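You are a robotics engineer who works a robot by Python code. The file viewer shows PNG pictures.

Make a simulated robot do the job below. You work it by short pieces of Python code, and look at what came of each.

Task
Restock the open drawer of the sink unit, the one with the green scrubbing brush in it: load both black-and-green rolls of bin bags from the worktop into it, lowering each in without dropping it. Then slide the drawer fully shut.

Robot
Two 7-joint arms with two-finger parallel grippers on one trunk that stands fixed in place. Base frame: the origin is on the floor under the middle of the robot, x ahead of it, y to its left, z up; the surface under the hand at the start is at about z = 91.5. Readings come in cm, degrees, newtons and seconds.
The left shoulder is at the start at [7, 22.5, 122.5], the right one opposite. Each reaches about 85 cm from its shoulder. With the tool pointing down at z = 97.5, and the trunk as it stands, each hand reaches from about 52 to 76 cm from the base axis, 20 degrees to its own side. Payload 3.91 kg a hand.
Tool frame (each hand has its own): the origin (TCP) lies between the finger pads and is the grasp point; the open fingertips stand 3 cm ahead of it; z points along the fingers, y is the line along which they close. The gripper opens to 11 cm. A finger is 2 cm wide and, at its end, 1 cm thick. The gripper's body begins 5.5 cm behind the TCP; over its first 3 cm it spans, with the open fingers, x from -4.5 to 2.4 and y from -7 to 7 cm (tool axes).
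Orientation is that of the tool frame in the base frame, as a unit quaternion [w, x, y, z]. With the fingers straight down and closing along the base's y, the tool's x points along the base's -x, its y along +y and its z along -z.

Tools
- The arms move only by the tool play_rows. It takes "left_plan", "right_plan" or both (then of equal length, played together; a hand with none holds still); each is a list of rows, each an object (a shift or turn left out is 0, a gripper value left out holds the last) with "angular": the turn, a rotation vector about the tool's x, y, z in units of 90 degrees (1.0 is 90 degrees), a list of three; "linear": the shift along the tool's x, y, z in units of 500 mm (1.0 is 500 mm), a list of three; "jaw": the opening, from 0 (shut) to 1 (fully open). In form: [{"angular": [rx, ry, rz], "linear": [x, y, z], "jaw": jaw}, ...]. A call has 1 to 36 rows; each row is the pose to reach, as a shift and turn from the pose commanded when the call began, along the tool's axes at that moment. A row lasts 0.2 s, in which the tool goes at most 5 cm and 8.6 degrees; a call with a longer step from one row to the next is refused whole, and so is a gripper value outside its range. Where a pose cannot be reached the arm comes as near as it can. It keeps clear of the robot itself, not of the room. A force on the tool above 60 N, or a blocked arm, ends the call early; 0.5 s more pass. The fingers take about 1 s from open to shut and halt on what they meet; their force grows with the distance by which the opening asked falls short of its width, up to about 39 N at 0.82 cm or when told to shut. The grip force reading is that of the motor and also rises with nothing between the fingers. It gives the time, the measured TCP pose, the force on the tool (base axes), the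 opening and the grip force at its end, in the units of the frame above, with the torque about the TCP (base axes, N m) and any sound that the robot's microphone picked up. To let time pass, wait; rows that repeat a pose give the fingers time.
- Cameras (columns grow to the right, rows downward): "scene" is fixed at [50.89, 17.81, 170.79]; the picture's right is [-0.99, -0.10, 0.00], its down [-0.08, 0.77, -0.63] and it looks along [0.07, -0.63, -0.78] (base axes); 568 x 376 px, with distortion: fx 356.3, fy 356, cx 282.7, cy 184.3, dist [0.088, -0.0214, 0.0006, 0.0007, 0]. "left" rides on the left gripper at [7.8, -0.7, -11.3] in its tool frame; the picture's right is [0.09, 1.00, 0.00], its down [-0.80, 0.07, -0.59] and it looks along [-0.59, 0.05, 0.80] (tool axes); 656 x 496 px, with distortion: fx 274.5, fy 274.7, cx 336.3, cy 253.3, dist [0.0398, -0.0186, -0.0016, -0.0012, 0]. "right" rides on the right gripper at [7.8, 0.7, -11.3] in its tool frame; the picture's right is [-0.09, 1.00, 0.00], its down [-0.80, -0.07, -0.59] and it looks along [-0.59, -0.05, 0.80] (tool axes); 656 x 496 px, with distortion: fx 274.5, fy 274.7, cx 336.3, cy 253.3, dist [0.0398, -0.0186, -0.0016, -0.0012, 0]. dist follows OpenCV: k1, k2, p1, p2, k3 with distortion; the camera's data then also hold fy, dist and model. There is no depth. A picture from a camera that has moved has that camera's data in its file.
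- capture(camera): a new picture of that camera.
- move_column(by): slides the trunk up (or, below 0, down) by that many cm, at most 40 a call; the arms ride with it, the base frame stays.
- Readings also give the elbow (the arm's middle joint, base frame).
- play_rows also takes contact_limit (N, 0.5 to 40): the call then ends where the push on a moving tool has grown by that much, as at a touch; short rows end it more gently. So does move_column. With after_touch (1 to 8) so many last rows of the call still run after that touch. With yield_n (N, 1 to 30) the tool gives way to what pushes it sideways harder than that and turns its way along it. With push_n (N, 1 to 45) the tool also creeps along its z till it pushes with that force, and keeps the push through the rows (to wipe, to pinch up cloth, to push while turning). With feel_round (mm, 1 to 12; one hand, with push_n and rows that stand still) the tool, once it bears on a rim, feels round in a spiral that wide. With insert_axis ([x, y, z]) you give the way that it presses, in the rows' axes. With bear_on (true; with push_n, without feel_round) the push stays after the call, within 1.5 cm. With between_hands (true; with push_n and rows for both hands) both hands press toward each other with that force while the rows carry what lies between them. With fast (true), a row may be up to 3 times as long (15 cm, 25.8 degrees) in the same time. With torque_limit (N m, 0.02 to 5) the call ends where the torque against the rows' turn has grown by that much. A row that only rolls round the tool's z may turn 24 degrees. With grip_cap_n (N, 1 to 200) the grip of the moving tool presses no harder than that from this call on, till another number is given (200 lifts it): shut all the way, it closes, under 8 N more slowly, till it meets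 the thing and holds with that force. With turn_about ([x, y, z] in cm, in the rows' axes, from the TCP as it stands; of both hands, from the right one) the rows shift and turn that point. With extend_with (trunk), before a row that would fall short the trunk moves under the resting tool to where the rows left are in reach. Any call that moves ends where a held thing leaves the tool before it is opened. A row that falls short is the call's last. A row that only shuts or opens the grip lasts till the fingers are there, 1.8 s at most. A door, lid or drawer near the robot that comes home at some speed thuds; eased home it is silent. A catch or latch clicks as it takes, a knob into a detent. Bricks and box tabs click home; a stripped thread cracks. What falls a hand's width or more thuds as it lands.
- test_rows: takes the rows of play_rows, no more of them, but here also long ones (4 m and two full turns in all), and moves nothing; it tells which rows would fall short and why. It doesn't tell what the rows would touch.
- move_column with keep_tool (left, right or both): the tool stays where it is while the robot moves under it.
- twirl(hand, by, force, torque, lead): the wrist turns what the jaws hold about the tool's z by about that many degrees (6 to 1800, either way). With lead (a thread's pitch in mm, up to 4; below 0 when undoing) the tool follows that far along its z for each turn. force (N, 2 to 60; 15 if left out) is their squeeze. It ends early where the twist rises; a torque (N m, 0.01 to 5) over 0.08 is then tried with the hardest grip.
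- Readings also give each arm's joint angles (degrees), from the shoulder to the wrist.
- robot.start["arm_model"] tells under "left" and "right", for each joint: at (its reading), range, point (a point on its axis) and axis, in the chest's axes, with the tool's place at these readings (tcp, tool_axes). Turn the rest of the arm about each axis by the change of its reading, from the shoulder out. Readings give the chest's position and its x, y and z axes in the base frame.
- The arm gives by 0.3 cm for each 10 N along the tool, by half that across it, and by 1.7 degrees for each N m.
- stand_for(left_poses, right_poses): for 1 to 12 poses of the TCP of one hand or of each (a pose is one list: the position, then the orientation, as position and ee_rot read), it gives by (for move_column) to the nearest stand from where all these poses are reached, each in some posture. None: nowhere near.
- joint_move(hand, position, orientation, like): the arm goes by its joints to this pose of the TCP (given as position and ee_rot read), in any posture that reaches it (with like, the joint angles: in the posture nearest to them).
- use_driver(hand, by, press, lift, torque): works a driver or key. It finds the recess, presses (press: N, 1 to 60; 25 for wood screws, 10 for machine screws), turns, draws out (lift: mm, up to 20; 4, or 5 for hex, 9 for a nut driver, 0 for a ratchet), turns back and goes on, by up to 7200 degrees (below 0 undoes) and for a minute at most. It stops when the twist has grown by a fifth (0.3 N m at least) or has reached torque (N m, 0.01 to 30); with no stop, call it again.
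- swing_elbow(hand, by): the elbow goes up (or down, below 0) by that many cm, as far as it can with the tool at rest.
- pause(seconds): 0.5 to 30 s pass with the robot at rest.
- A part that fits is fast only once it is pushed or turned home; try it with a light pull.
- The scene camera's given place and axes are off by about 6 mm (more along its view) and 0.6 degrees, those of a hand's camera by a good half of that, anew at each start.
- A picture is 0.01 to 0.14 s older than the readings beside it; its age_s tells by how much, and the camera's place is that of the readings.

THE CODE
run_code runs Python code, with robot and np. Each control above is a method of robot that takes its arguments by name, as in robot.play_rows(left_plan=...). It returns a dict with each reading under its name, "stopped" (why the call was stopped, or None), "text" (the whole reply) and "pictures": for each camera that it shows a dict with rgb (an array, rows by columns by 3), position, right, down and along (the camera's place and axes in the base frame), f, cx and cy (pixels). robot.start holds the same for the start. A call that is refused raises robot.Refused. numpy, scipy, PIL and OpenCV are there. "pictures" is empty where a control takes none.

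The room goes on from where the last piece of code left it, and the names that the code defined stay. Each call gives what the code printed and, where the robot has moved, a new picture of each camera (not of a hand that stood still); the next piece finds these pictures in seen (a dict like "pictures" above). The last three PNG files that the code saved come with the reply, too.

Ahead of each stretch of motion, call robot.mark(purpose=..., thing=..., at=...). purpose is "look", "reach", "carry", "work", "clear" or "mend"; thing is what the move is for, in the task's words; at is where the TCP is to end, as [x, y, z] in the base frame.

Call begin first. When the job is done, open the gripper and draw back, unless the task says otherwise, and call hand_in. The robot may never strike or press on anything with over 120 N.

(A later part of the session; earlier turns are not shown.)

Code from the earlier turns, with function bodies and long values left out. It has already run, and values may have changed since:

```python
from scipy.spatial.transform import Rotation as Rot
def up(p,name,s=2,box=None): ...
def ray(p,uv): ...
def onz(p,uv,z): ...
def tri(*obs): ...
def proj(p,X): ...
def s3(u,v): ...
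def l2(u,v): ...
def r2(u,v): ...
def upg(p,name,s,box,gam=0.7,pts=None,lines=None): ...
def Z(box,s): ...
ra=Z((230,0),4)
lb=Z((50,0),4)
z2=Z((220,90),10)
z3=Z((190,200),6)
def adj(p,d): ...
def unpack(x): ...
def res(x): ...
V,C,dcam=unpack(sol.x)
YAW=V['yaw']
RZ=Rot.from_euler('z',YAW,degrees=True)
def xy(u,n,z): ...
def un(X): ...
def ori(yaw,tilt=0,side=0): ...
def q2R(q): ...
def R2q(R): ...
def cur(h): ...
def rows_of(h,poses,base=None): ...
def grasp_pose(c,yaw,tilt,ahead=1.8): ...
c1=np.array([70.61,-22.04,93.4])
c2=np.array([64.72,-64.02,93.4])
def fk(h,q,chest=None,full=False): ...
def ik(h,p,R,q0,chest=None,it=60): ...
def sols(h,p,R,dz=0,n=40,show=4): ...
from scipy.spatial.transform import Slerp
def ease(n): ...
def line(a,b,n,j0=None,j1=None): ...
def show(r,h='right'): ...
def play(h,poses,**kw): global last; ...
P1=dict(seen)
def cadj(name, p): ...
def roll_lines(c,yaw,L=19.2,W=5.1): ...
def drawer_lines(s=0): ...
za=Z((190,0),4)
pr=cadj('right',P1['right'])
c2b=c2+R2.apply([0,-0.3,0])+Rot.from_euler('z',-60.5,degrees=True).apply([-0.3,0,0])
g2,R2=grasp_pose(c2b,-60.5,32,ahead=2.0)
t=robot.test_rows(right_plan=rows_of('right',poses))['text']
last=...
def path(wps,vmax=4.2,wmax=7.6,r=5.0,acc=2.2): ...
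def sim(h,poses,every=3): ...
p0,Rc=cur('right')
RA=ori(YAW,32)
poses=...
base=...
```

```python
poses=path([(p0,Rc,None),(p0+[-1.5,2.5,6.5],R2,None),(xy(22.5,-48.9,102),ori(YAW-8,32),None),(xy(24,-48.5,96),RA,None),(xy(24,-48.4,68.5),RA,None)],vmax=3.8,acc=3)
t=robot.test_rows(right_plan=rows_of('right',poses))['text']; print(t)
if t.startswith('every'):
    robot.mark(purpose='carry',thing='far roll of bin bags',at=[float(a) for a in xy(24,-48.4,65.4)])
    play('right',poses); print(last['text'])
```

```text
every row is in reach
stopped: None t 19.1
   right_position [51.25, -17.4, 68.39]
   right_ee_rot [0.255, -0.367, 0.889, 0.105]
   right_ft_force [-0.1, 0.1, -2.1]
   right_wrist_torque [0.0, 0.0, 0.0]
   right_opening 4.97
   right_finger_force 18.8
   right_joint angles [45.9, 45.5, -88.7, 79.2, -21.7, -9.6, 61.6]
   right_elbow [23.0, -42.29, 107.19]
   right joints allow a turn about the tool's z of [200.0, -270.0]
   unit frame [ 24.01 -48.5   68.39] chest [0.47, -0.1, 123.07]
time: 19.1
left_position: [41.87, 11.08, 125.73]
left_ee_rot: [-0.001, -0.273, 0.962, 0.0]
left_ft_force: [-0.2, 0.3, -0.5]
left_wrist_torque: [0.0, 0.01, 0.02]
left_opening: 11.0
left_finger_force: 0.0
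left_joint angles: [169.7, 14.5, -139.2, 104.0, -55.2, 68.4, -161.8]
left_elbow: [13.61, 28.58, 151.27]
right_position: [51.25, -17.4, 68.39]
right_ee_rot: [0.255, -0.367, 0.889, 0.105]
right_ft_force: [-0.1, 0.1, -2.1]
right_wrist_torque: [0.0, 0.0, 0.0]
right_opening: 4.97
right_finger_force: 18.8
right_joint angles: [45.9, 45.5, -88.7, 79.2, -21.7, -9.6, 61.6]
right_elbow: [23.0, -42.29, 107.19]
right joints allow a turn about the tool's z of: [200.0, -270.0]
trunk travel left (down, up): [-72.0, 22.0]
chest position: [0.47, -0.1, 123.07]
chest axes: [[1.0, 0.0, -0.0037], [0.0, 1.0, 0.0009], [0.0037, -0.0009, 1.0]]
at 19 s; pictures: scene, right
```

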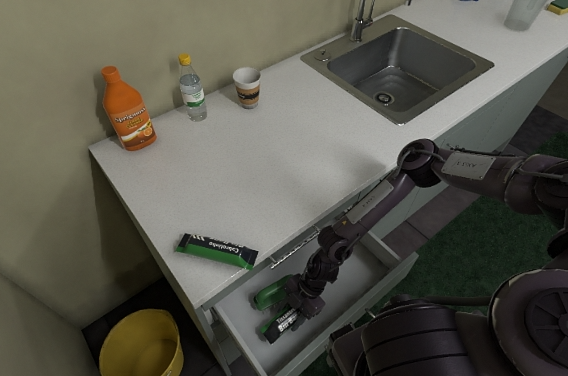

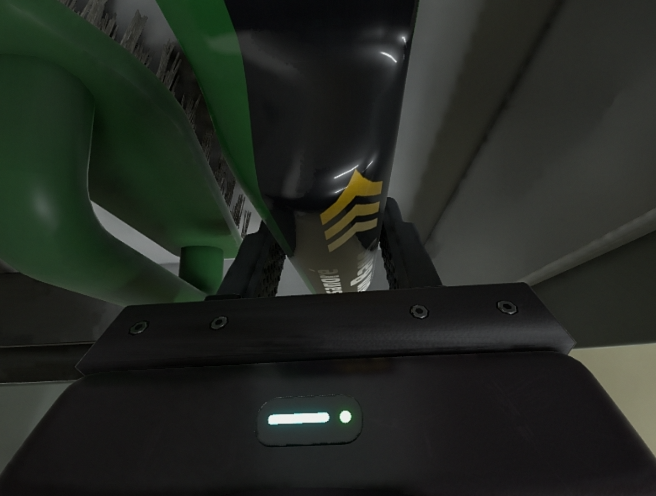

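```python
P2=dict(seen); pr=cadj('right',P2['right']); p0,Rc=cur('right')
for uv in [(528,283),(124,306),(545,281),(561,296),(584,342),(76,366),(103,316),(398,200),(415,224),(443,286),(244,236),(215,292)]:
    o,d=ray(pr,uv); o=Rc.inv().apply(o-p0); d=Rc.inv().apply(d)
    print(uv,(o+d*(2.4-o[0])/d[0]).round(1),(o+d*(1-o[0])/d[0]).round(1))
pl=cadj('left',P1['left']); zb=Z((0,0),4)
def onplane(p,uv,k,val):
    o,d=ray(p,uv); o=RZ.inv().apply(o); d=RZ.inv().apply(d); return (o+d*(val-o[k])/d[k]).round(1)
print('cam',un(pr['position']))
for uv in [(92,110),(89,200),(130,250),(200,295)]: print('brush handle edge',uv,onplane(pr,uv,2,69),onplane(pr,uv,2,70))
for uv in [(155,75),(195,150),(238,240)]: print('brush plate edge',uv,onplane(pr,uv,2,65))
for uv in [(560,5),(470,170)]: print('wall top',uv,onplane(pr,uv,1,-39.5),onplane(pr,uv,1,-40.8))
upg(pr,'a.png',2,(0,0,656,400),gam=0.45,lines=[(xy(15,n,z),xy(38.5,n,z)) for n,z in((-40.8,61.7),(-40.8,69.5),(-39.5,69.5),(-39.5,72.4))])
```

```text
(528, 283) [ 2.4  5.1 -5.7] [ 1.   6.2 -4.3]
(124, 306) [ 2.4 -6.  -5.7] [ 1.  -7.7 -4.2]
(545, 281) [ 2.4  5.5 -5.6] [ 1.   6.8 -4.2]
(561, 296) [ 2.4  5.6 -6.2] [ 1.   6.9 -4.9]
(584, 342) [ 2.4  5.2 -7.5] [ 1.   6.4 -6.6]
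(76, 366) [ 2.4 -6.  -7.5] [ 1.  -7.7 -6.6]
(103, 316) [ 2.4 -6.4 -6. ] [ 1.  -8.2 -4.7]
(398, 200) [ 2.4  2.6 -0.3] [1.  3.2 2.6]
(415, 224) [ 2.4  2.9 -2.3] [ 1.   3.5 -0. ]
(443, 286) [ 2.4  2.9 -5.6] [ 1.   3.5 -4.2]
(244, 236) [ 2.4 -3.5 -2.3] [ 1.  -4.6  0. ]
(215, 292) [ 2.4 -3.5 -5.3] [ 1.  -4.6 -3.8]
cam [ 11.55 -47.92  73.7 ]
brush handle edge (92, 110) [ 15.1 -52.7  69. ] [ 14.4 -51.7  70. ]
brush handle edge (89, 200) [ 17.9 -55.4  69. ] [ 16.6 -53.8  70. ]
brush handle edge (130, 250) [ 21.5 -57.1  69. ] [ 19.3 -55.1  70. ]
brush handle edge (200, 295) [ 29.3 -58.5  69. ] [ 25.5 -56.2  70. ]
brush plate edge (155, 75) [ 17.2 -53.8  65. ]
brush plate edge (195, 150) [ 20.4 -54.3  65. ]
brush plate edge (238, 240) [ 29.4 -56.3  65. ]
wall top (560, 5) [ 18.6 -39.5  61.4] [ 17.5 -40.8  63.3]
wall top (470, 170) [ 28.  -39.5  61.6] [ 25.5 -40.8  63.5]
at 19 s; pictures: a.png
```

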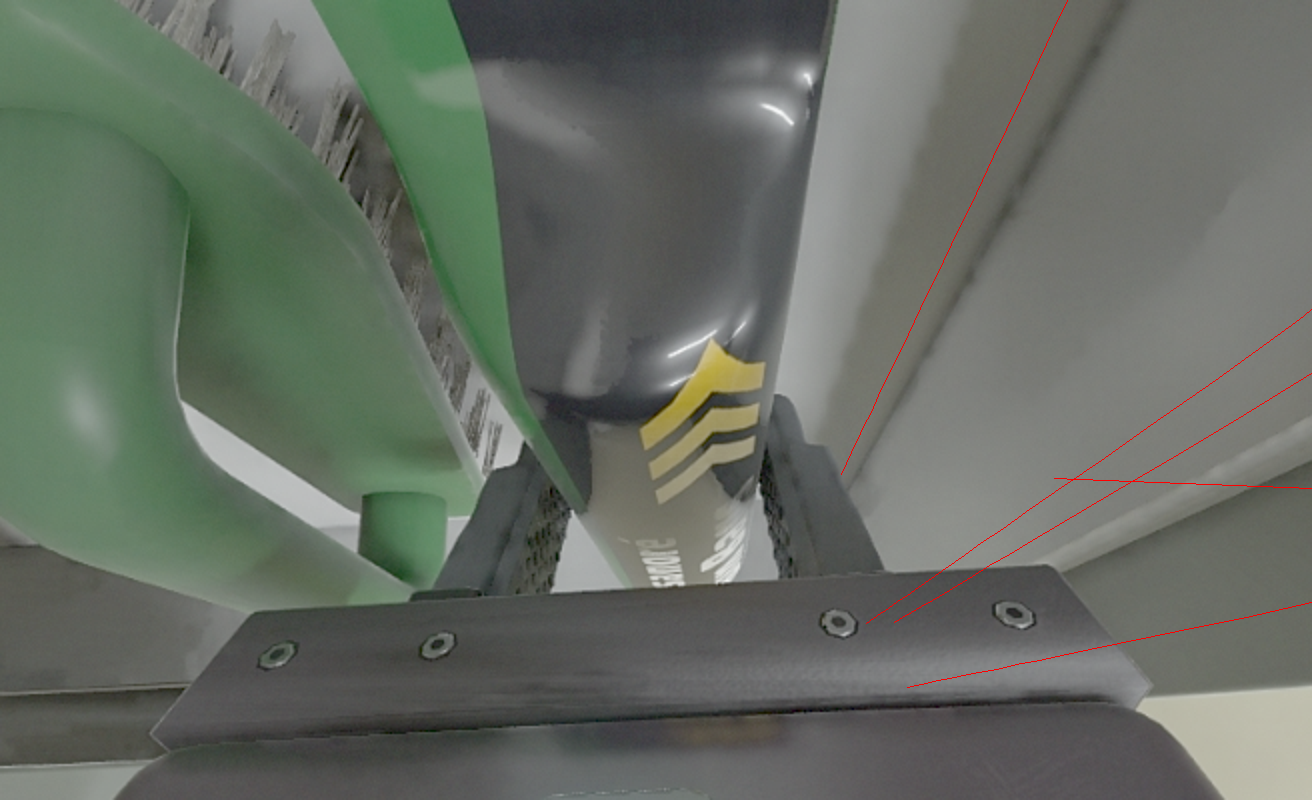

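```python
zs=np.r_[67.9,67.5,np.arange(67.2,64.4,-0.25)]
poses=[(xy(24.2,max(-48.5,min(-47.9,-48.5+0.25*(i+1))),z),RA,None) for i,z in enumerate(zs)]
play('right',poses,contact_limit=3)
```

```text
stopped: stopped in row 8 (right hand): the force on the tool changed by as much as was asked; the commanded pose now lies on the row's line, as far along as the tool got t 21.3
   right_position [50.87, -16.85, 66.24]
   right_ee_rot [0.255, -0.367, 0.889, 0.105]
   right_ft_force [-0.2, 0.6, -0.8]
   right_wrist_torque [0.02, 0.01, 0.0]
   right_opening 4.97
   right_finger_force 19.0
   right_joint angles [44.1, 42.8, -89.0, 75.5, -19.7, -9.1, 60.4]
   right_elbow [23.39, -41.41, 105.54]
   right joints allow a turn about the tool's z of [200.0, -270.0]
   unit frame [ 24.13 -47.85  66.24] chest [0.46, -0.09, 123.06]
at 21 s; pictures: scene, right
```

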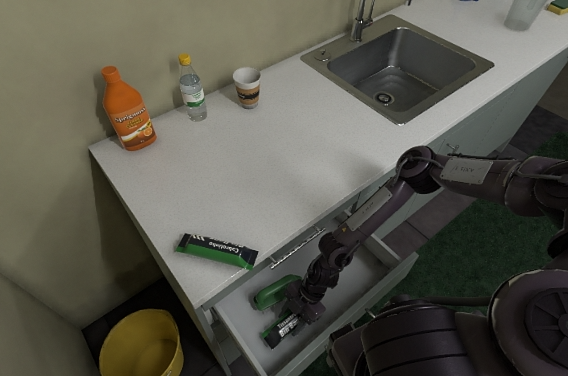

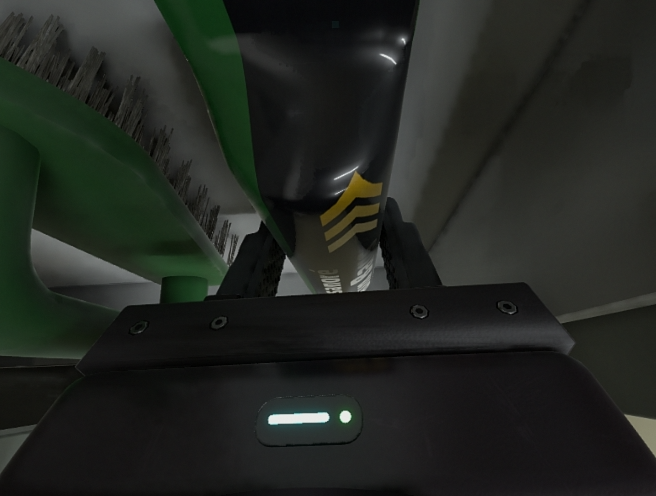

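```python
p0,Rc=cur('right')
c1b=c1+[0.1,0.15,-0.1]
g1,R1=grasp_pose(c1b,-9.2,15,1.9); RB=ori(YAW,15); pre1=g1+[-2.5,0.4,7.5]
poses=path([(p0,RA,0.64),(xy(24,-48,72),RA,0.64),(xy(25,-48.5,98),ori(YAW,18),0.76),(xy(27,-51,102.5),ori(YAW-12,16),0.76),(pre1,R1,0.76)],vmax=4.4,acc=2.5)
t=robot.test_rows(right_plan=rows_of('right',poses+[(g1,R1,None)]))['text']; print(len(poses),t,g1)
if t.startswith('every'):
    robot.mark(purpose='clear',thing='far roll of bin bags',at=[float(a) for a in p0])
    last=robot.play_rows(right_plan=[{'jaw':0.64}]); print(last['right_opening'],last['stopped'],last['time'])
    robot.mark(purpose='reach',thing='near roll of bin bags',at=[float(a) for a in g1])
    play('right',poses)
```

```text
17 every row is in reach [ 70.22456964 -21.81137744  95.13525907]
7.09 None 22.1
stopped: None t 26.5
   right_position [67.59, -21.45, 102.54]
   right_ee_rot [0.131, 0.08, 0.988, -0.011]
   right_ft_force [-0.7, 0.3, 0.2]
   right_wrist_torque [0.0, 0.02, 0.0]
   right_opening 8.36
   right_finger_force 0.0
   right_joint angles [106.1, 23.1, -112.6, 58.8, -72.6, 10.0, 136.1]
   right_elbow [34.42, -32.8, 129.65]
   right joints allow a turn about the tool's z of [40.0, -320.0]
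   unit frame [ 32.73 -62.91 102.54] chest [0.55, 0.09, 123.03]
at 27 s; pictures: scene, right
```

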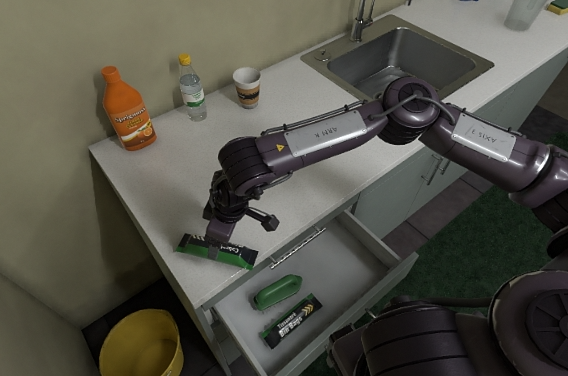

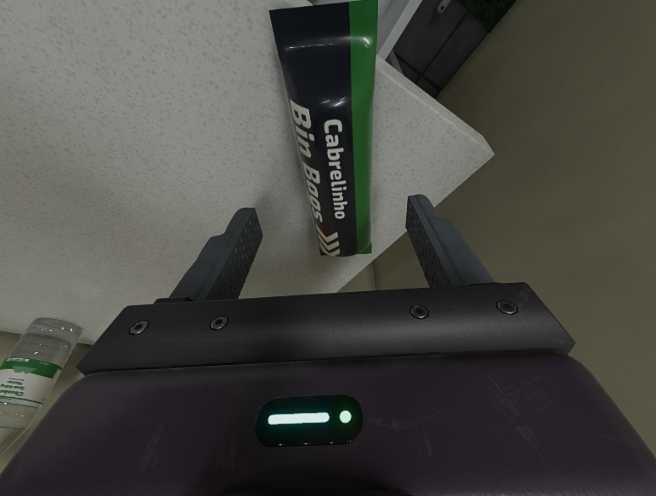

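```python
P3=dict(seen); pr=cadj('right',P3['right'])
for p_ in (pr,P3['right']):
    Q=np.array([onz(p_,a,93.4) for a in [(371.5,252.5),(319.5,255),(269,10),(378,-1)]]); ax=(Q[0]+Q[1]-Q[2]-Q[3])/2
    print(Q.round(1),Q.mean(0).round(2),np.degrees(np.arctan2(ax[1],ax[0])),np.linalg.norm(ax))
ps=cadj('scene',P3['scene'])
for a in [(258,334),(272,348.5),(323,306),(311,292.5)]: print(un(onz(ps,a,64.6)))
V2=dict(V)
print(un(tri((ps,Z((160,190),5)(558,390)),(pl,zb(401,174)),(C['right'],ra(781,856)),(C['left'],lb(776,689)))[0]))
print(un(tri((C['scene'],z3(843,977)),(pl,zb(1071,93)),(C['right'],ra(1118,356)),(C['left'],lb(1143,301)))[0]))
print(un(tri((pl,zb(1080,557)),(C['right'],ra(1309,719)),(C['left'],lb(1305,668)))[0]))
seq=[(g1,R1,None),(g1+[-2,0,5],R1,None),(xy(12,-48.6,98),RB,None),(xy(2,-48.6,80),RB,None),(xy(2,-48.6,65),RB,None),(xy(2,-48.6,80),RB,None)]
for sd_ in (35,45,55):
  for uu in (8,13.4):
    s2=seq+[(xy(uu-2,-30,80),ori(YAW,0,sd_-12),None),(xy(uu,-29,71),ori(YAW,0,sd_),None),(xy(uu,-32.7,68),ori(YAW,0,sd_),None),(xy(uu,-58,68),ori(YAW,0,sd_),None)]
    print(sd_,uu,robot.test_rows(right_plan=rows_of('right',s2))['text'][:190])
upg(ps,'c.png',5,(160,190,440,376))
```

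```text
[[ 80.4 -20.8  93.4]
 [ 79.4 -26.2  93.4]
 [ 60.1 -22.9  93.4]
 [ 61.  -17.6  93.4]] [ 70.24 -21.88  93.4 ] -9.661316223767118 19.594961948781588
[[ 80.6 -20.6  93.4]
 [ 79.5 -26.   93.4]
 [ 60.1 -22.7  93.4]
 [ 61.  -17.4  93.4]] [ 70.29 -21.68  93.4 ] -9.41497055584642 19.771924593041017
[ 34.09 -51.73  64.6 ]
[ 33.3  -46.31  64.6 ]
[ 14.43 -45.98  64.6 ]
[ 14.48 -51.23  64.6 ]
[ 23.61 -58.84  80.43]
[ 23.7  -33.82  65.67]
[ 43.44 -37.82  72.  ]
35 8 right hand would fall short: row 8 (row 8: joint 5, 7 at its end (1 is at the shoulder); short by 6.6 cm and 9.0 degrees; another posture of the arm reaches the last pose; with extend_with t
35 13.4 every row is in reach
45 8 right hand would fall short: row 7, 8, 9 (row 7: joint 5, 7 at its end (1 is at the shoulder); short by 3.0 cm and 6.0 degrees; another posture of the arm reaches the last pose; with extend_
45 13.4 right hand would fall short: row 7, 8, 9 (row 7: joint 5, 7 at its end (1 is at the shoulder); short by 1.9 cm and 3.0 degrees; another posture of the arm reaches the last pose; with extend_
55 8 right hand would fall short: row 7, 8, 9, 10 (row 7: joint 5, 7 at its end (1 is at the shoulder); short by 5.5 cm and 13.0 degrees; another posture of the arm reaches the last pose; with ex
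55 13.4 right hand would fall short: row 7, 8, 9, 10 (row 7: joint 5, 7 at its end (1 is at the shoulder); short by 5.2 cm and 12.0 degrees; another posture of the arm reaches the last pose; with ex
at 27 s; pictures: scene, c.png
```

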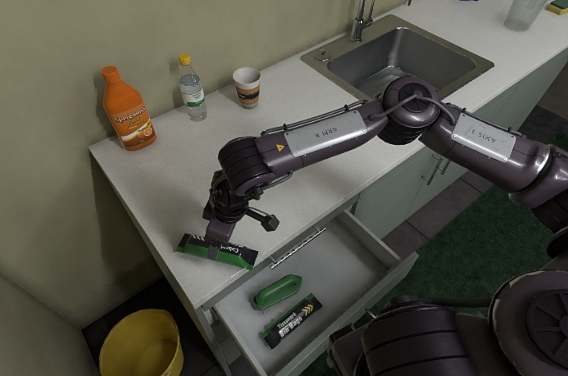

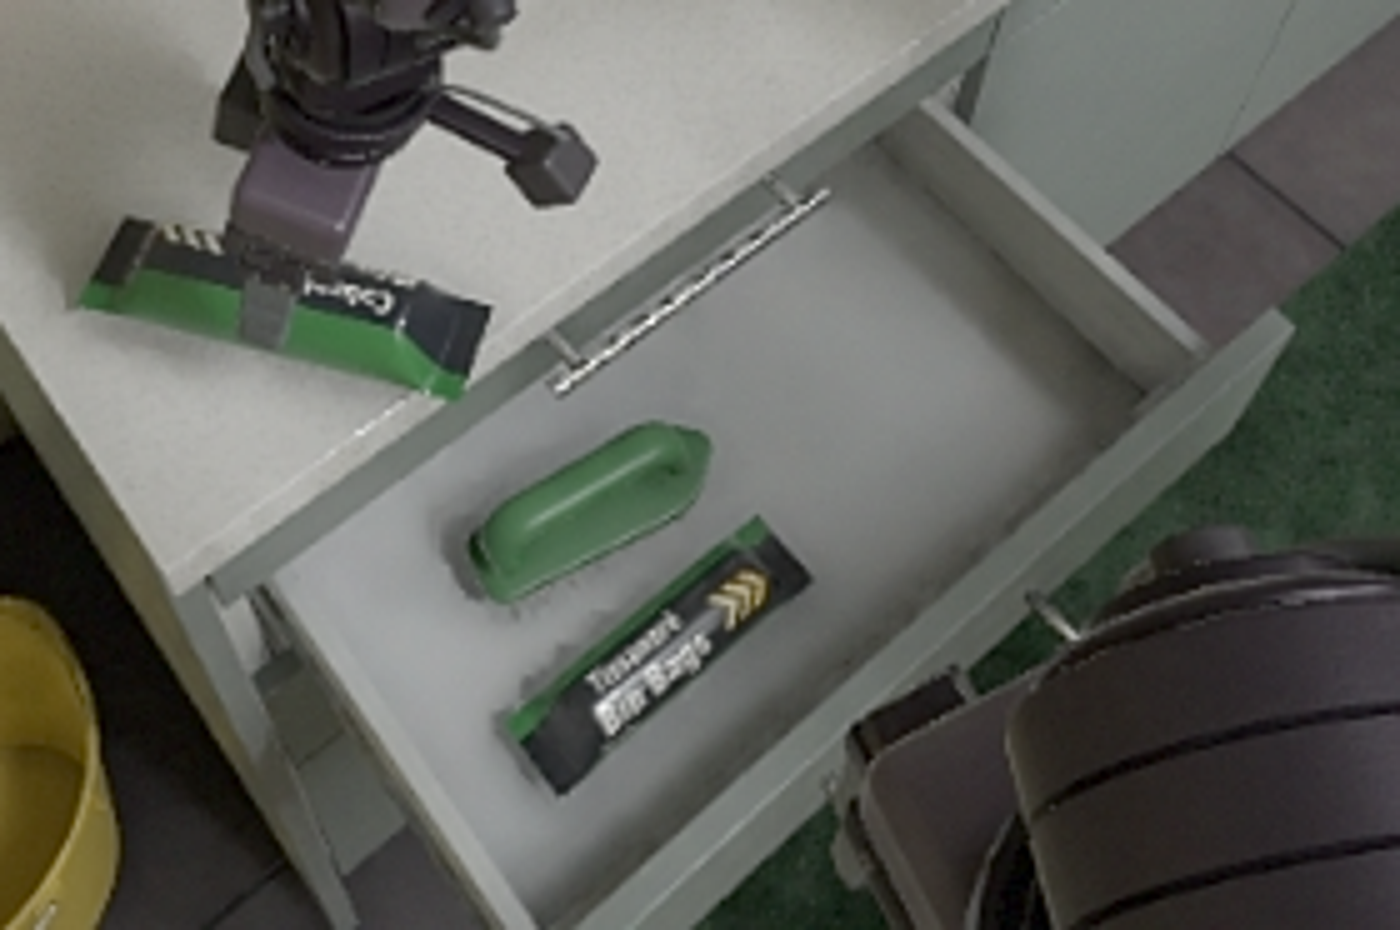

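```python
g1,R1=grasp_pose(np.array([70.35,-21.8,93.25]),-9.5,15,1.9)
robot.mark(purpose='reach',thing='near roll of bin bags',at=[float(a) for a in g1])
play('right',line(cur('right'),(g1,R1),6,0.76,0.70))
if last['stopped'] is None and np.linalg.norm(last['right_ft_force'])<4 and np.linalg.norm(cur('right')[0]-g1)<.5:
    last=robot.play_rows(right_plan=[{'jaw':0}],grip_cap_n=22); show(last)
    if 4<last['right_opening']<5.8:
        p0,Rc=cur('right'); zg=p0[2]
        poses=path([(p0,Rc,None),(p0+[-1.5,0,4.5],R1,None),(xy(16,-49,99.5),ori(YAW-6,15),None),(xy(3,-48.3,92),RB,None),(xy(0.9,-48.3,80),RB,None),(xy(0.9,-48.3,67.7),RB,None)],vmax=3.8,acc=3)
        t=robot.test_rows(right_plan=rows_of('right',poses))['text']; print(len(poses),t)
        # clearance of the held roll from the worktop edge
        ok=True
        for p,R,_ in poses:
            ends=[un(p+(R*Rc.inv()).apply(np.array([70.35,-21.8,91.4])+Rot.from_euler('z',-9.5,degrees=True).apply([sx*9.8,sy*2.7,0])-p0)) for sx in(1,-1) for sy in(1,-1)]
            if min(e[2] for e in ends)<91.3 and min(e[1] for e in ends)<-55: ok=False
        if t.startswith('every') and ok:
            robot.mark(purpose='carry',thing='near roll of bin bags',at=[float(a) for a in xy(0.9,-48.3,66.2)])
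            play('right',poses)
```

```text
stopped: None t 28.3
   right_position [69.81, -21.65, 95.12]
   right_ee_rot [0.13, 0.08, 0.988, -0.011]
   right_ft_force [-0.1, -0.6, -0.6]
   right_wrist_torque [-0.04, 0.0, -0.02]
   right_opening 7.8
   right_finger_force 0.0
   right_joint angles [96.8, 18.2, -114.2, 47.6, -65.9, 9.6, 132.4]
   right_elbow [35.92, -30.19, 125.05]
   right joints allow a turn about the tool's z of [50.0, -320.0]
   unit frame [ 34.16 -64.62  95.12] chest [0.56, 0.1, 123.04]
stopped: None t 30.3
   right_position [69.96, -21.67, 95.11]
   right_ee_rot [0.13, 0.084, 0.988, -0.011]
   right_ft_force [1.4, -1.2, 2.1]
   right_mean force [0.12, -0.04, 0.25]
   right_wrist_torque [-0.07, -0.08, -0.02]
   right_opening 4.97
   right_finger_force 19.8
   right_joint angles [96.7, 18.3, -113.9, 47.9, -66.1, 9.2, 132.9]
   right_elbow [35.92, -30.36, 125.18]
   right joints allow a turn about the tool's z of [50.0, -320.0]
   unit frame [ 34.25 -64.74  95.11] chest [0.54, 0.09, 123.04]
22 every row is in reach
stopped: None t 35.6
   right_position [34.5, -33.85, 67.82]
   right_ee_rot [0.119, -0.379, 0.916, 0.051]
   right_ft_force [-0.4, 0.6, -1.8]
   right_wrist_torque [-0.05, 0.02, 0.0]
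   right_opening 4.97
   right_finger_force 19.9
   right_joint angles [63.8, 69.6, -122.9, 98.2, -19.3, -9.8, 65.0]
   right_elbow [17.35, -49.96, 116.36]
   right joints allow a turn about the tool's z of [110.0, -240.0]
   unit frame [  0.54 -48.33  67.82] chest [0.37, -0.16, 123.11]
at 36 s; pictures: scene, right
```

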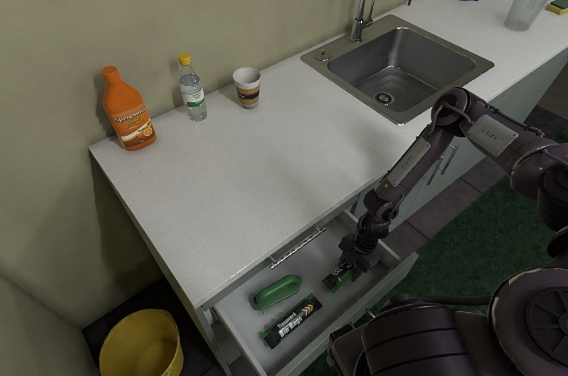

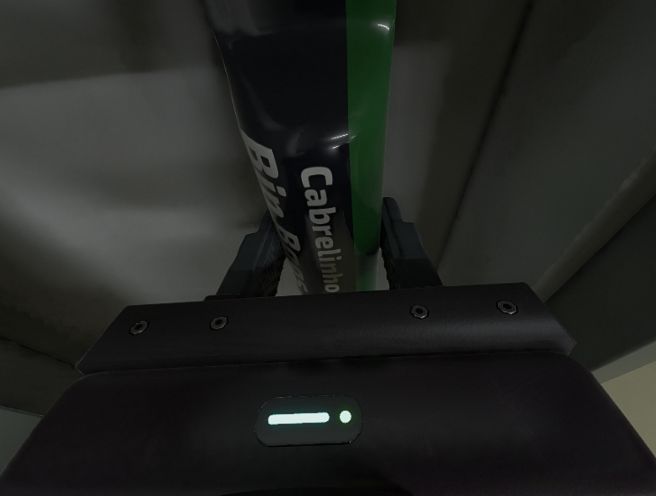

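```python
poses=[(xy(0.65,-48.3,z),RB,None) for z in np.r_[67.5,np.arange(67.2,65.2,-0.25)]]
play('right',poses,contact_limit=3)
print('reset base',cur('right')[0])
def hpose(u,n,z,side,tilt,back=1.5):
    R=ori(YAW,tilt,side); return xy(u,n,z)-R.apply([0,0,back]),R
for sd_ in (45,50,55):
  for tl in (0,15,25):
   for uu in (13.4,17):
    ph,Rh=hpose(uu,-33.9,66.7,sd_,tl); pe,_=hpose(uu,-59.5,66.7,sd_,tl); pp,_=hpose(uu,-33.9,66.7,sd_,tl,8)
    s2=[(xy(2,-48,80),RB,None),(xy(uu-4,-32,80),ori(YAW,(15+tl)/2,sd_-15),None),(pp,Rh,None),(ph,Rh,None),(pe,Rh,None)]
    print(sd_,tl,uu,robot.test_rows(right_plan=rows_of('right',s2))['text'][:150])
```

```text
stopped: stopped in row 7 (right hand): the force on the tool changed by as much as was asked; the commanded pose now lies on the row's line, as far along as the tool got t 37.6
   right_position [34.69, -33.54, 66.28]
   right_ee_rot [0.123, -0.379, 0.916, 0.052]
   right_ft_force [-0.1, -0.6, -1.5]
   right_wrist_torque [-0.04, 0.02, -0.01]
   right_opening 4.97
   right_finger_force 19.5
   right_joint angles [61.5, 67.3, -122.6, 95.6, -17.0, -9.5, 65.1]
   right_elbow [17.91, -49.66, 115.42]
   right joints allow a turn about the tool's z of [110.0, -240.0]
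   unit frame [  0.89 -48.24  66.28] chest [0.38, -0.17, 123.1]
reset base [ 34.69 -33.54  66.28]
45 0 13.4 every row is in reach
45 0 17 every row is in reach
45 15 13.4 every row is in reach
45 15 17 every row is in reach
45 25 13.4 every row is in reach
45 25 17 every row is in reach
50 0 13.4 every row is in reach
50 0 17 every row is in reach
50 15 13.4 every row is in reach
50 15 17 every row is in reach
50 25 13.4 every row is in reach
50 25 17 right hand would fall short: row 5 (row 5: joint 3 at its end (1 is at the shoulder); short by 18.0 cm and 0.0 degrees; another posture of the arm rea
55 0 13.4 every row is in reach
55 0 17 every row is in reach
55 15 13.4 every row is in reach
55 15 17 every row is in reach
55 25 13.4 every row is in reach
55 25 17 every row is in reach
at 38 s; pictures: scene, right
```

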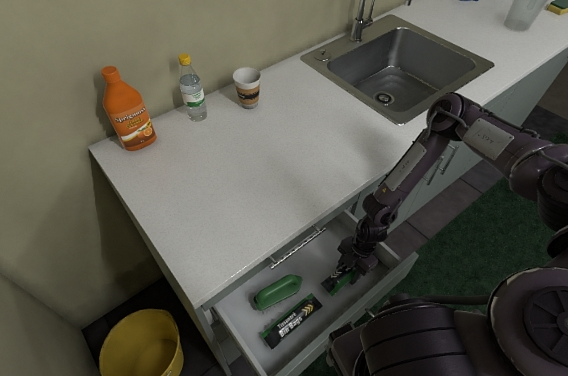

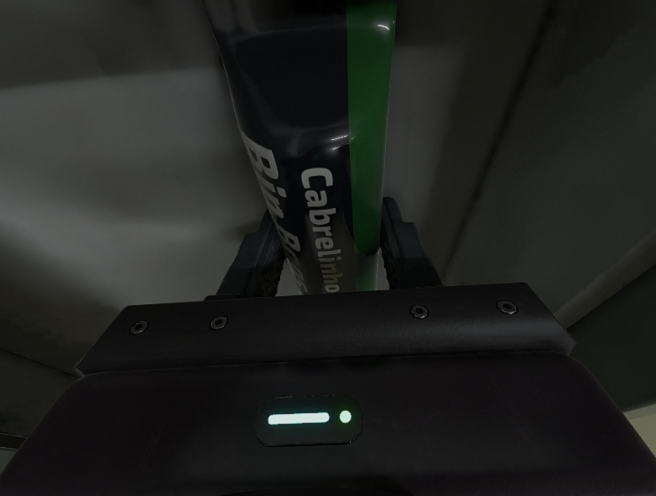

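```python
p0,Rc=cur('right')
pp,Rh=hpose(13.4,-33.9,66.7,52,0,7.5); ph,_=hpose(13.4,-33.9,66.7,52,0); pe,_=hpose(13.4,-59.5,66.7,52,0)
poses=path([(p0,RB,0.64),(xy(1,-48.2,73),RB,0.64),(xy(2,-47,81.5),ori(YAW,13,7),0.6),(xy(9,-32,81),ori(YAW,5,34),0.42),(pp,Rh,0.36)],vmax=4.2,acc=2.5)
for p,R,j in poses:
    tips=[un(p+R.apply([sx,sy*(j*5.5+1),3])) for sx in(1,-1) for sy in(1,-1)]
    print(un(p).round(1),'tip n',round(min(a[1] for a in tips),1),round(max(a[1] for a in tips),1),'z',round(min(a[2] for a in tips),1))
t=robot.test_rows(right_plan=rows_of('right',poses+[(ph,Rh,None),(pe,Rh,None)]))['text']; print(len(poses),t)
if t.startswith('every'):
    robot.mark(purpose='clear',thing='near roll of bin bags',at=[float(a) for a in p0])
    last=robot.play_rows(right_plan=[{'jaw':0.64}]); print(last['right_opening'],last['stopped'],last['time'],[l for l in last['text'].split('\n') if 'sound' in l or 'heard' in l])
    robot.mark(purpose='reach',thing='handle of the open drawer',at=[float(a) for a in ph])
    play('right',poses)
```

```text
[  0.9 -48.2  67.2] tip n -52.8 -43.7 z 64.0
[  1.  -48.2  69.6] tip n -52.7 -43.7 z 66.4
[  1.2 -48.   73.4] tip n -52.5 -43.6 z 70.2
[  1.6 -47.5  77.4] tip n -52.1 -43.3 z 74.0
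[  2.4 -45.9  80.1] tip n -50.6 -42.1 z 76.4
[  3.8 -43.1  81.3] tip n -47.8 -39.9 z 77.3
[  5.5 -39.4  81.2] tip n -44.1 -36.9 z 77.0
[  7.3 -35.7  81. ] tip n -40.3 -33.9 z 76.7
[  9.  -32.7  79.8] tip n -37.2 -31.6 z 75.4
[ 10.6 -30.6  77.4] tip n -35.0 -30.1 z 73.0
[ 12.1 -29.2  74.1] tip n -33.5 -29.2 z 69.8
[ 13.1 -28.3  72.1] tip n -32.5 -28.7 z 67.8
[ 13.4 -28.   71.3] tip n -32.2 -28.5 z 67.1
13 right hand would fall short: row 9, 10, 11, 12, 13, 14, 15 (row 9: joint 5, 7 at its end (1 is at the shoulder); short by 1.7 cm and 3.0 degrees; another posture of the arm reaches the last pose; with extend_with the robot looks for a place from which the rows are in reach)
at 38 s; pictures: scene
```

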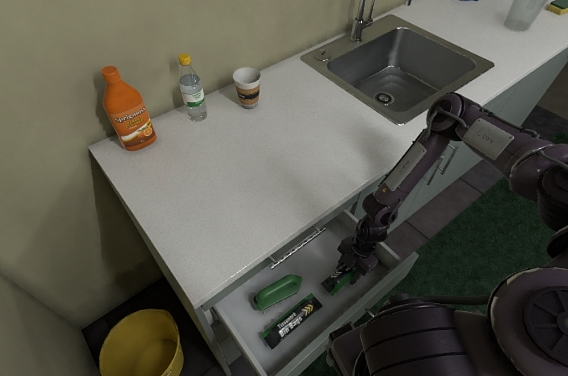

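```python
cands={}
for s1,s2_,s3_,tl in ((6,16,36,15),(8,22,40,15),(8,22,40,22),(6,16,36,24),(10,26,44,18)):
    ps_=path([(p0,RB,0.64),(xy(1,-48.4,69.5),RB,0.64),(xy(1,-48.6,74),ori(YAW,(15+tl)/2,s1),0.64),(xy(2,-47,81.5),ori(YAW,tl,s2_),0.56),(xy(9,-33,81),ori(YAW,tl/2,s3_),0.42),(pp,Rh,0.36)],vmax=4.2,acc=2.5)
    cands[(s1,s2_,s3_,tl)]=ps_
    print((s1,s2_,s3_,tl),len(ps_),robot.test_rows(right_plan=rows_of('right',ps_+[(ph,Rh,None),(pe,Rh,None)]))['text'][:140])
sim('right',cands[(8,22,40,15)],1)
```

```text
(6, 16, 36, 15) 13 right hand would fall short: row 9, 10, 11, 12, 13, 14, 15 (row 9: joint 5, 7 at its end (1 is at the shoulder); short by 2.8 cm and 5.0 deg
(8, 22, 40, 15) 13 every row is in reach
(8, 22, 40, 22) 13 every row is in reach
(6, 16, 36, 24) 13 every row is in reach
(10, 26, 44, 18) 14 every row is in reach
0 [  0.9 -48.3  67.1] [  63.   69. -122.   97.  -19.  -10.   65.] 0.0 elbow [-23. -48. 116.] wrist [ -4. -48.  85.]
1 [  1.  -48.4  69.5] [  66.   72. -122.  102.  -21.  -13.   64.] 0.0 elbow [-24. -47. 117.] wrist [ -4. -48.  88.]
2 [  1.1 -48.3  73.3] [  69.   78. -121.  111.  -24.  -21.   63.] 0.0 elbow [-26. -46. 119.] wrist [ -4. -46.  92.]
3 [  1.5 -47.8  77.3] [  72.   83. -121.  120.  -25.  -31.   61.] 0.0 elbow [-29. -45. 120.] wrist [ -3. -43.  95.]
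4 [  2.4 -46.2  80. ] [  72.   84. -120.  128.  -24.  -43.   61.] 0.0 elbow [-29. -45. 120.] wrist [ -2. -40.  97.]
5 [  3.8 -43.4  81.3] [  71.   79. -121.  133.  -25.  -57.   65.] 0.0 elbow [-27. -46. 119.] wrist [ -1. -35.  98.]
6 [  5.6 -39.8  81.2] [  51.   68. -101.  133.  -41.  -73.   80.] 0.0 elbow [-23. -47. 114.] wrist [  2. -30.  97.]
7 [  7.4 -36.2  81. ] [ 20.  56. -71. 130. -51. -90.  77.] 0.0 elbow [-23. -43. 106.] wrist [  4. -25.  96.]
8 [  9.1 -33.3  79.6] [  18.   46.  -74.  125.  -49. -102.   76.] 0.0 elbow [-20. -41. 102.] wrist [  7. -21.  94.]
9 [ 10.8 -31.   77.1] [  20.   37.  -79.  115.  -49. -109.   79.] 0.0 elbow [-16. -39.  99.] wrist [  9. -18.  91.]
10 [ 12.2 -29.4  74. ] [  21.   28.  -84.  104.  -48. -113.   83.] 0.0 elbow [-13. -37.  97.] wrist [ 11. -15.  87.]
11 [ 13.1 -28.4  72. ] [  22.   23.  -87.   96.  -47. -114.   84.] 0.0 elbow [-10. -35.  96.] wrist [ 13. -14.  84.]
12 [ 13.4 -28.   71.3] [  22.   21.  -88.   93.  -47. -114.   85.] 0.0 elbow [ -9. -35.  96.] wrist [ 13. -13.  83.]
at 38 s; pictures: scene
```

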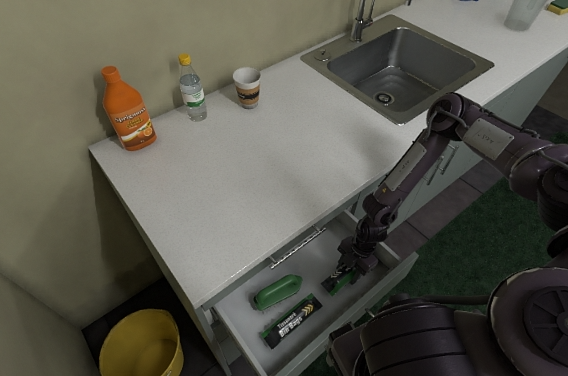

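```python
SD=48
pp,Rh=hpose(13.4,-33.9,66.7,SD,0,7); ph,_=hpose(13.4,-33.9,66.7,SD,0); pe,_=hpose(13.4,-59.5,66.7,SD,0)
poses=path([(p0,RB,0.64),(xy(1,-48.4,69.5),RB,0.64),(xy(1.5,-48.6,74),ori(YAW,17,8),0.64),(xy(2.5,-47,81.5),ori(YAW,21,23),0.56),(xy(9,-32.5,81),ori(YAW,10,39),0.42),(pp,Rh,0.36)],vmax=4.2,acc=2.5)
t=robot.test_rows(right_plan=rows_of('right',poses+[(ph,Rh,None),(pe,Rh,None)]))['text']; print(len(poses),t)
if t.startswith('every'):
    robot.mark(purpose='clear',thing='near roll of bin bags',at=[float(a) for a in p0])
    last=robot.play_rows(right_plan=[{'jaw':0.64}]); print(last['right_opening'],last['stopped'],last['time'],[l for l in last['text'].split('\n') if 'sound' in l or 'heard' in l])
    t=robot.test_rows(right_plan=rows_of('right',poses+[(ph,Rh,None),(pe,Rh,None)]))['text']; print(t)
    if t.startswith('every'):
        robot.mark(purpose='reach',thing='handle of the open drawer',at=[float(a) for a in ph])
        play('right',poses)
```

```text
13 every row is in reach
7.08 None 38.4 []
every row is in reach
stopped: None t 42.3
   right_position [29.77, -10.75, 71.27]
   right_ee_rot [0.154, -0.351, 0.842, -0.378]
   right_ft_force [0.3, 0.0, -0.2]
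   right_wrist_torque [0.0, 0.01, 0.01]
   right_opening 3.9
   right_finger_force 0.0
   right_joint angles [39.0, 22.4, -116.2, 97.8, 15.8, -106.7, 43.8]
   right_elbow [24.01, -32.09, 99.87]
   right joints allow a turn about the tool's z of [160.0, -20.0]
   unit frame [ 13.49 -28.63  71.27] chest [0.36, 0.01, 123.08]
at 42 s; pictures: scene, right
```

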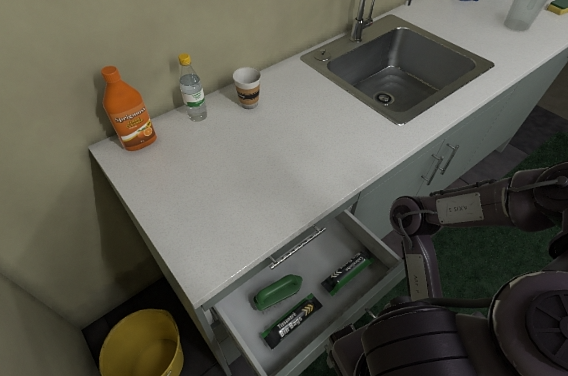

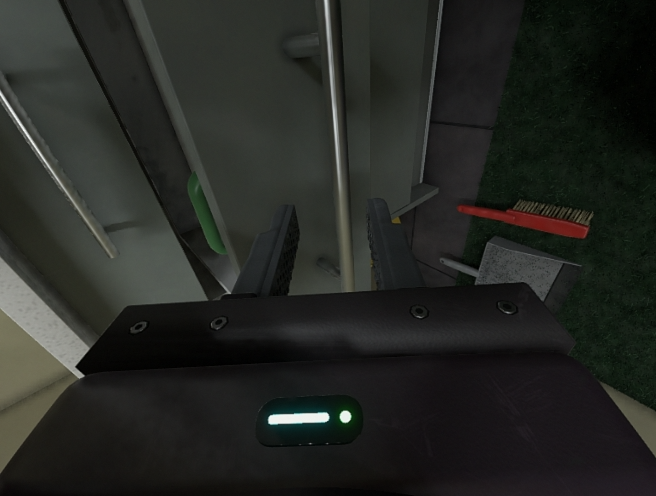

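```python
P4=dict(seen); pr=cadj('right',P4['right'])
print('cam',un(pr['position']))
for p_ in (pr,P4['right']):
  for uv in [(328,2),(334,100),(341,200),(348,288)]: print('bar',uv,onplane(p_,uv,1,-33.87))
  for uv in [(0,88),(113,256)]: print('upper bar',uv,onplane(p_,uv,1,-58.86))
upg(pr,'a.png',3,(0,0,460,320),gam=0.5,lines=[(xy(3.4,-33.87,66),xy(23.5,-33.87,66)),(xy(3.4,-58.86,80.46),xy(23.5,-58.86,80.46)),(xy(5,-37.9,72.4),xy(43,-37.9,72.4))])
upg(P4['scene'],'c.png',5,(160,190,440,376))
```

```text
cam [  5.81 -19.96  78.18]
bar (328, 2) [  4.1 -33.9  66.3]
bar (334, 100) [  8.2 -33.9  66.4]
bar (341, 200) [ 14.5 -33.9  66.5]
bar (348, 288) [ 23.2 -33.9  66.5]
upper bar (0, 88) [  6.3 -58.9  81.6]
upper bar (113, 256) [ 23.8 -58.9  81.8]
bar (328, 2) [  4.  -33.9  66.1]
bar (334, 100) [  8.2 -33.9  66.2]
bar (341, 200) [ 14.6 -33.9  66.2]
bar (348, 288) [ 23.5 -33.9  66.2]
upper bar (0, 88) [  6.3 -58.9  81.4]
upper bar (113, 256) [ 23.9 -58.9  81.6]
at 42 s; pictures: a.png, c.png
```

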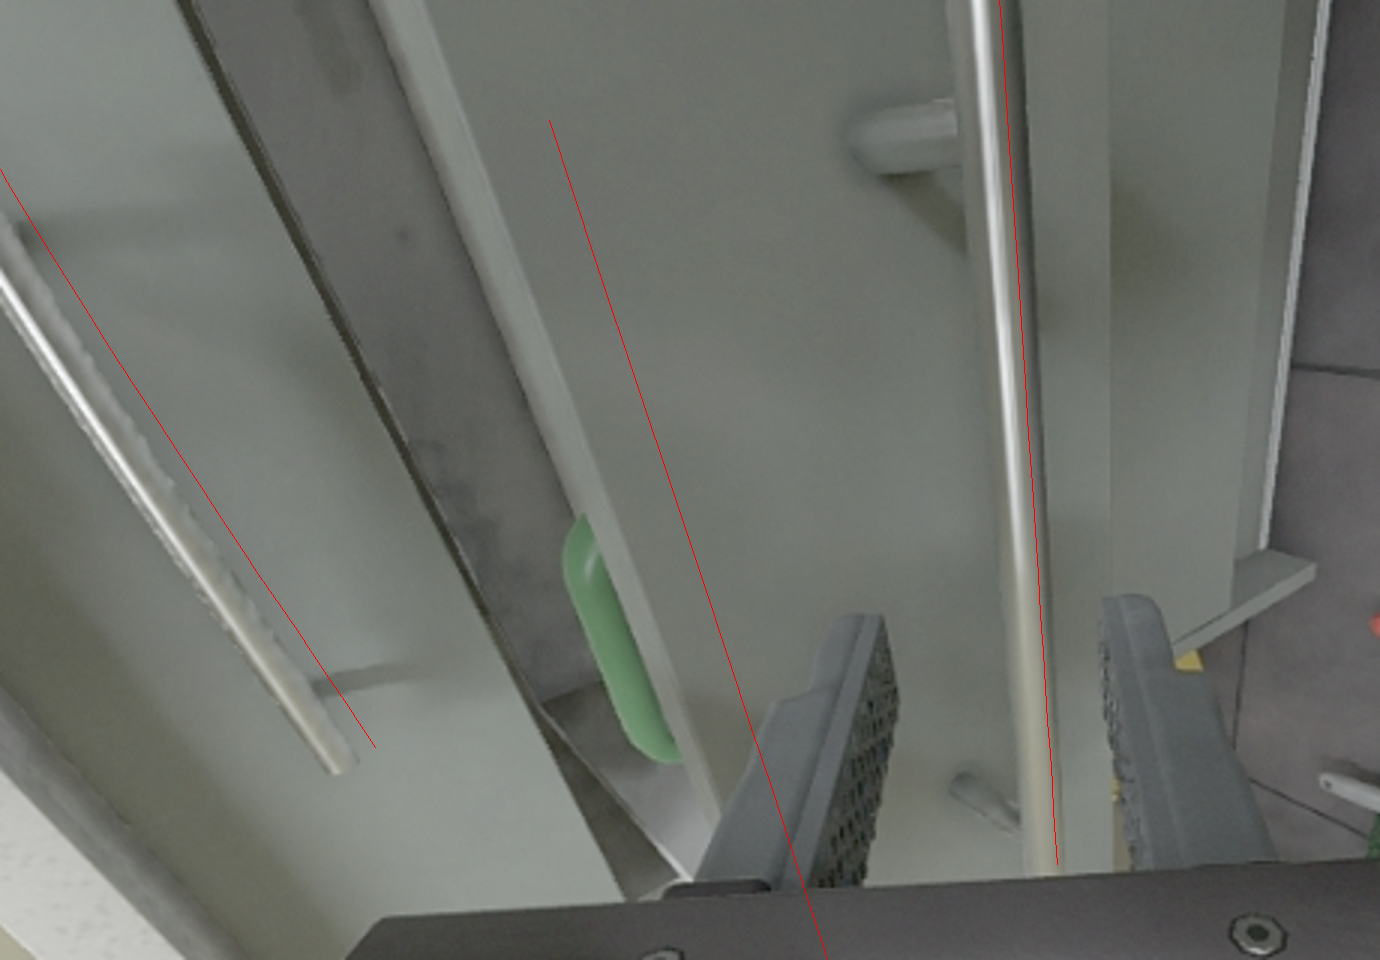

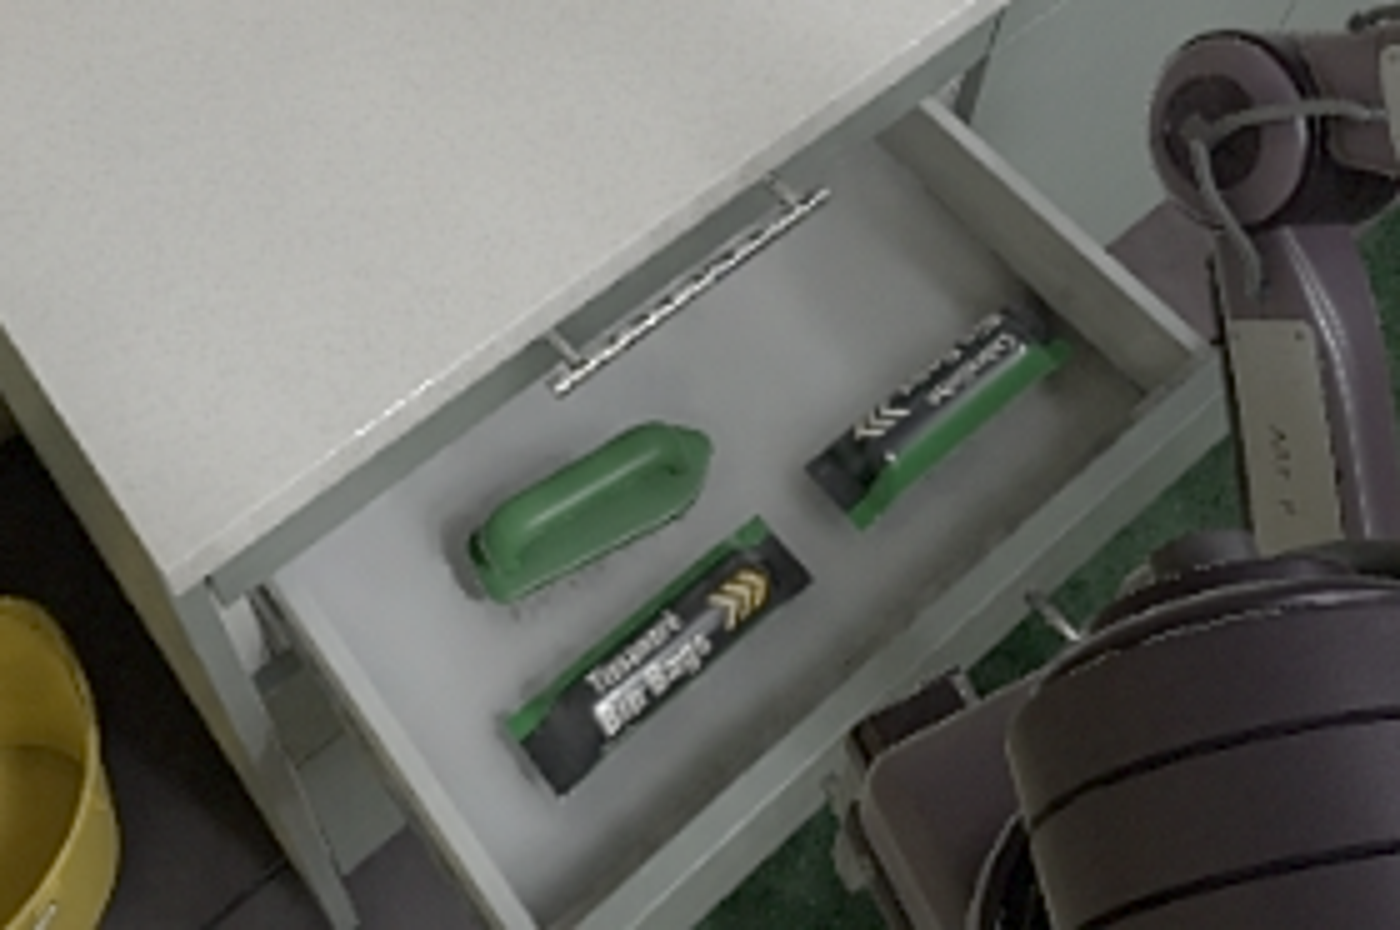

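```python
ph,Rh=hpose(13.45,-33.8,66.4,SD,0,1.6)
robot.mark(purpose='reach',thing='handle of the open drawer',at=[float(a) for a in ph])
play('right',line(cur('right'),(ph,Rh),5,0.36,0.29))
if last['stopped'] is None and np.linalg.norm(last['right_ft_force'])<4:
    last=robot.play_rows(right_plan=[{'jaw':0}],grip_cap_n=30); show(last)
    if 0.6<last['right_opening']<1.8:
        p0,Rc=cur('right'); hp0=p0.copy(); dn=xy(0,-1,0)
        poses=line((p0,Rc),(p0+22.3*dn,Rc),15)
        t=robot.test_rows(right_plan=rows_of('right',poses+[(p0+26*dn,Rc,None)]))['text']; print(t)
        if t.startswith('every'):
            robot.mark(purpose='work',thing='drawer of the sink unit',at=[float(a) for a in p0+24.7*dn])
            play('right',poses,yield_n=8); print(last['text'])
```

```text
stopped: None t 43.8
   right_position [32.55, -13.69, 67.48]
   right_ee_rot [0.153, -0.348, 0.845, -0.375]
   right_ft_force [-1.0, -0.2, 0.9]
   right_wrist_torque [-0.01, -0.02, 0.02]
   right_opening 3.15
   right_finger_force 0.1
   right_joint angles [37.0, 24.8, -113.9, 90.6, 16.0, -97.7, 42.4]
   right_elbow [22.95, -33.25, 99.86]
   right joints allow a turn about the tool's z of [180.0, -30.0]
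   unit frame [ 13.39 -32.68  67.48] chest [0.37, -0.0, 123.08]
stopped: None t 45.3
   right_position [32.36, -13.53, 67.19]
   right_ee_rot [0.153, -0.35, 0.846, -0.373]
   right_ft_force [-1.9, 4.8, -4.1]
   right_mean force [-1.24, 1.74, -3.23]
   right_wrist_torque [-0.11, 0.29, -0.18]
   right_opening 1.17
   right_finger_force 28.9
   right_joint angles [36.7, 24.5, -114.1, 90.2, 16.0, -97.4, 42.7]
   right_elbow [23.07, -33.48, 99.45]
   right joints allow a turn about the tool's z of [180.0, -30.0]
   unit frame [ 13.37 -32.43  67.19] chest [0.41, 0.03, 123.07]
every row is in reach
stopped: None t 48.8
   right_position [48.04, -29.27, 67.14]
   right_ee_rot [0.155, -0.353, 0.846, -0.369]
   right_ft_force [0.5, 3.7, -4.5]
   right_wrist_torque [0.13, 0.19, -0.01]
   right_opening 1.17
   right_finger_force 29.2
   right_joint angles [35.9, 41.4, -91.5, 81.1, 6.0, -70.9, 30.9]
   right_elbow [21.08, -40.83, 103.52]
   right joints allow a turn about the tool's z of [250.0, -290.0]
   unit frame [ 13.36 -54.65  67.14] chest [0.55, -0.07, 123.08]
time: 48.8
left_position: [41.91, 11.27, 125.67]
left_ee_rot: [-0.001, -0.273, 0.962, 0.0]
left_ft_force: [-0.4, 0.1, -0.8]
left_wrist_torque: [0.02, 0.0, -0.02]
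left_opening: 11.0
left_finger_force: 0.0
left_joint angles: [169.7, 14.5, -139.1, 104.0, -55.3, 68.4, -161.9]
left_elbow: [13.72, 28.7, 151.26]
right_position: [48.04, -29.27, 67.14]
right_ee_rot: [0.155, -0.353, 0.846, -0.369]
right_ft_force: [0.5, 3.7, -4.5]
right_wrist_torque: [0.13, 0.19, -0.01]
right_opening: 1.17
right_finger_force: 29.2
right_joint angles: [35.9, 41.4, -91.5, 81.1, 6.0, -70.9, 30.9]
right_elbow: [21.08, -40.83, 103.52]
right joints allow a turn about the tool's z of: [250.0, -290.0]
trunk travel left (down, up): [-72.0, 22.0]
chest position: [0.55, -0.07, 123.08]
chest axes: [[1.0, 0.0002, -0.0045], [-0.0002, 1.0, 0.0009], [0.0045, -0.0009, 1.0]]
at 49 s; pictures: scene, right
```

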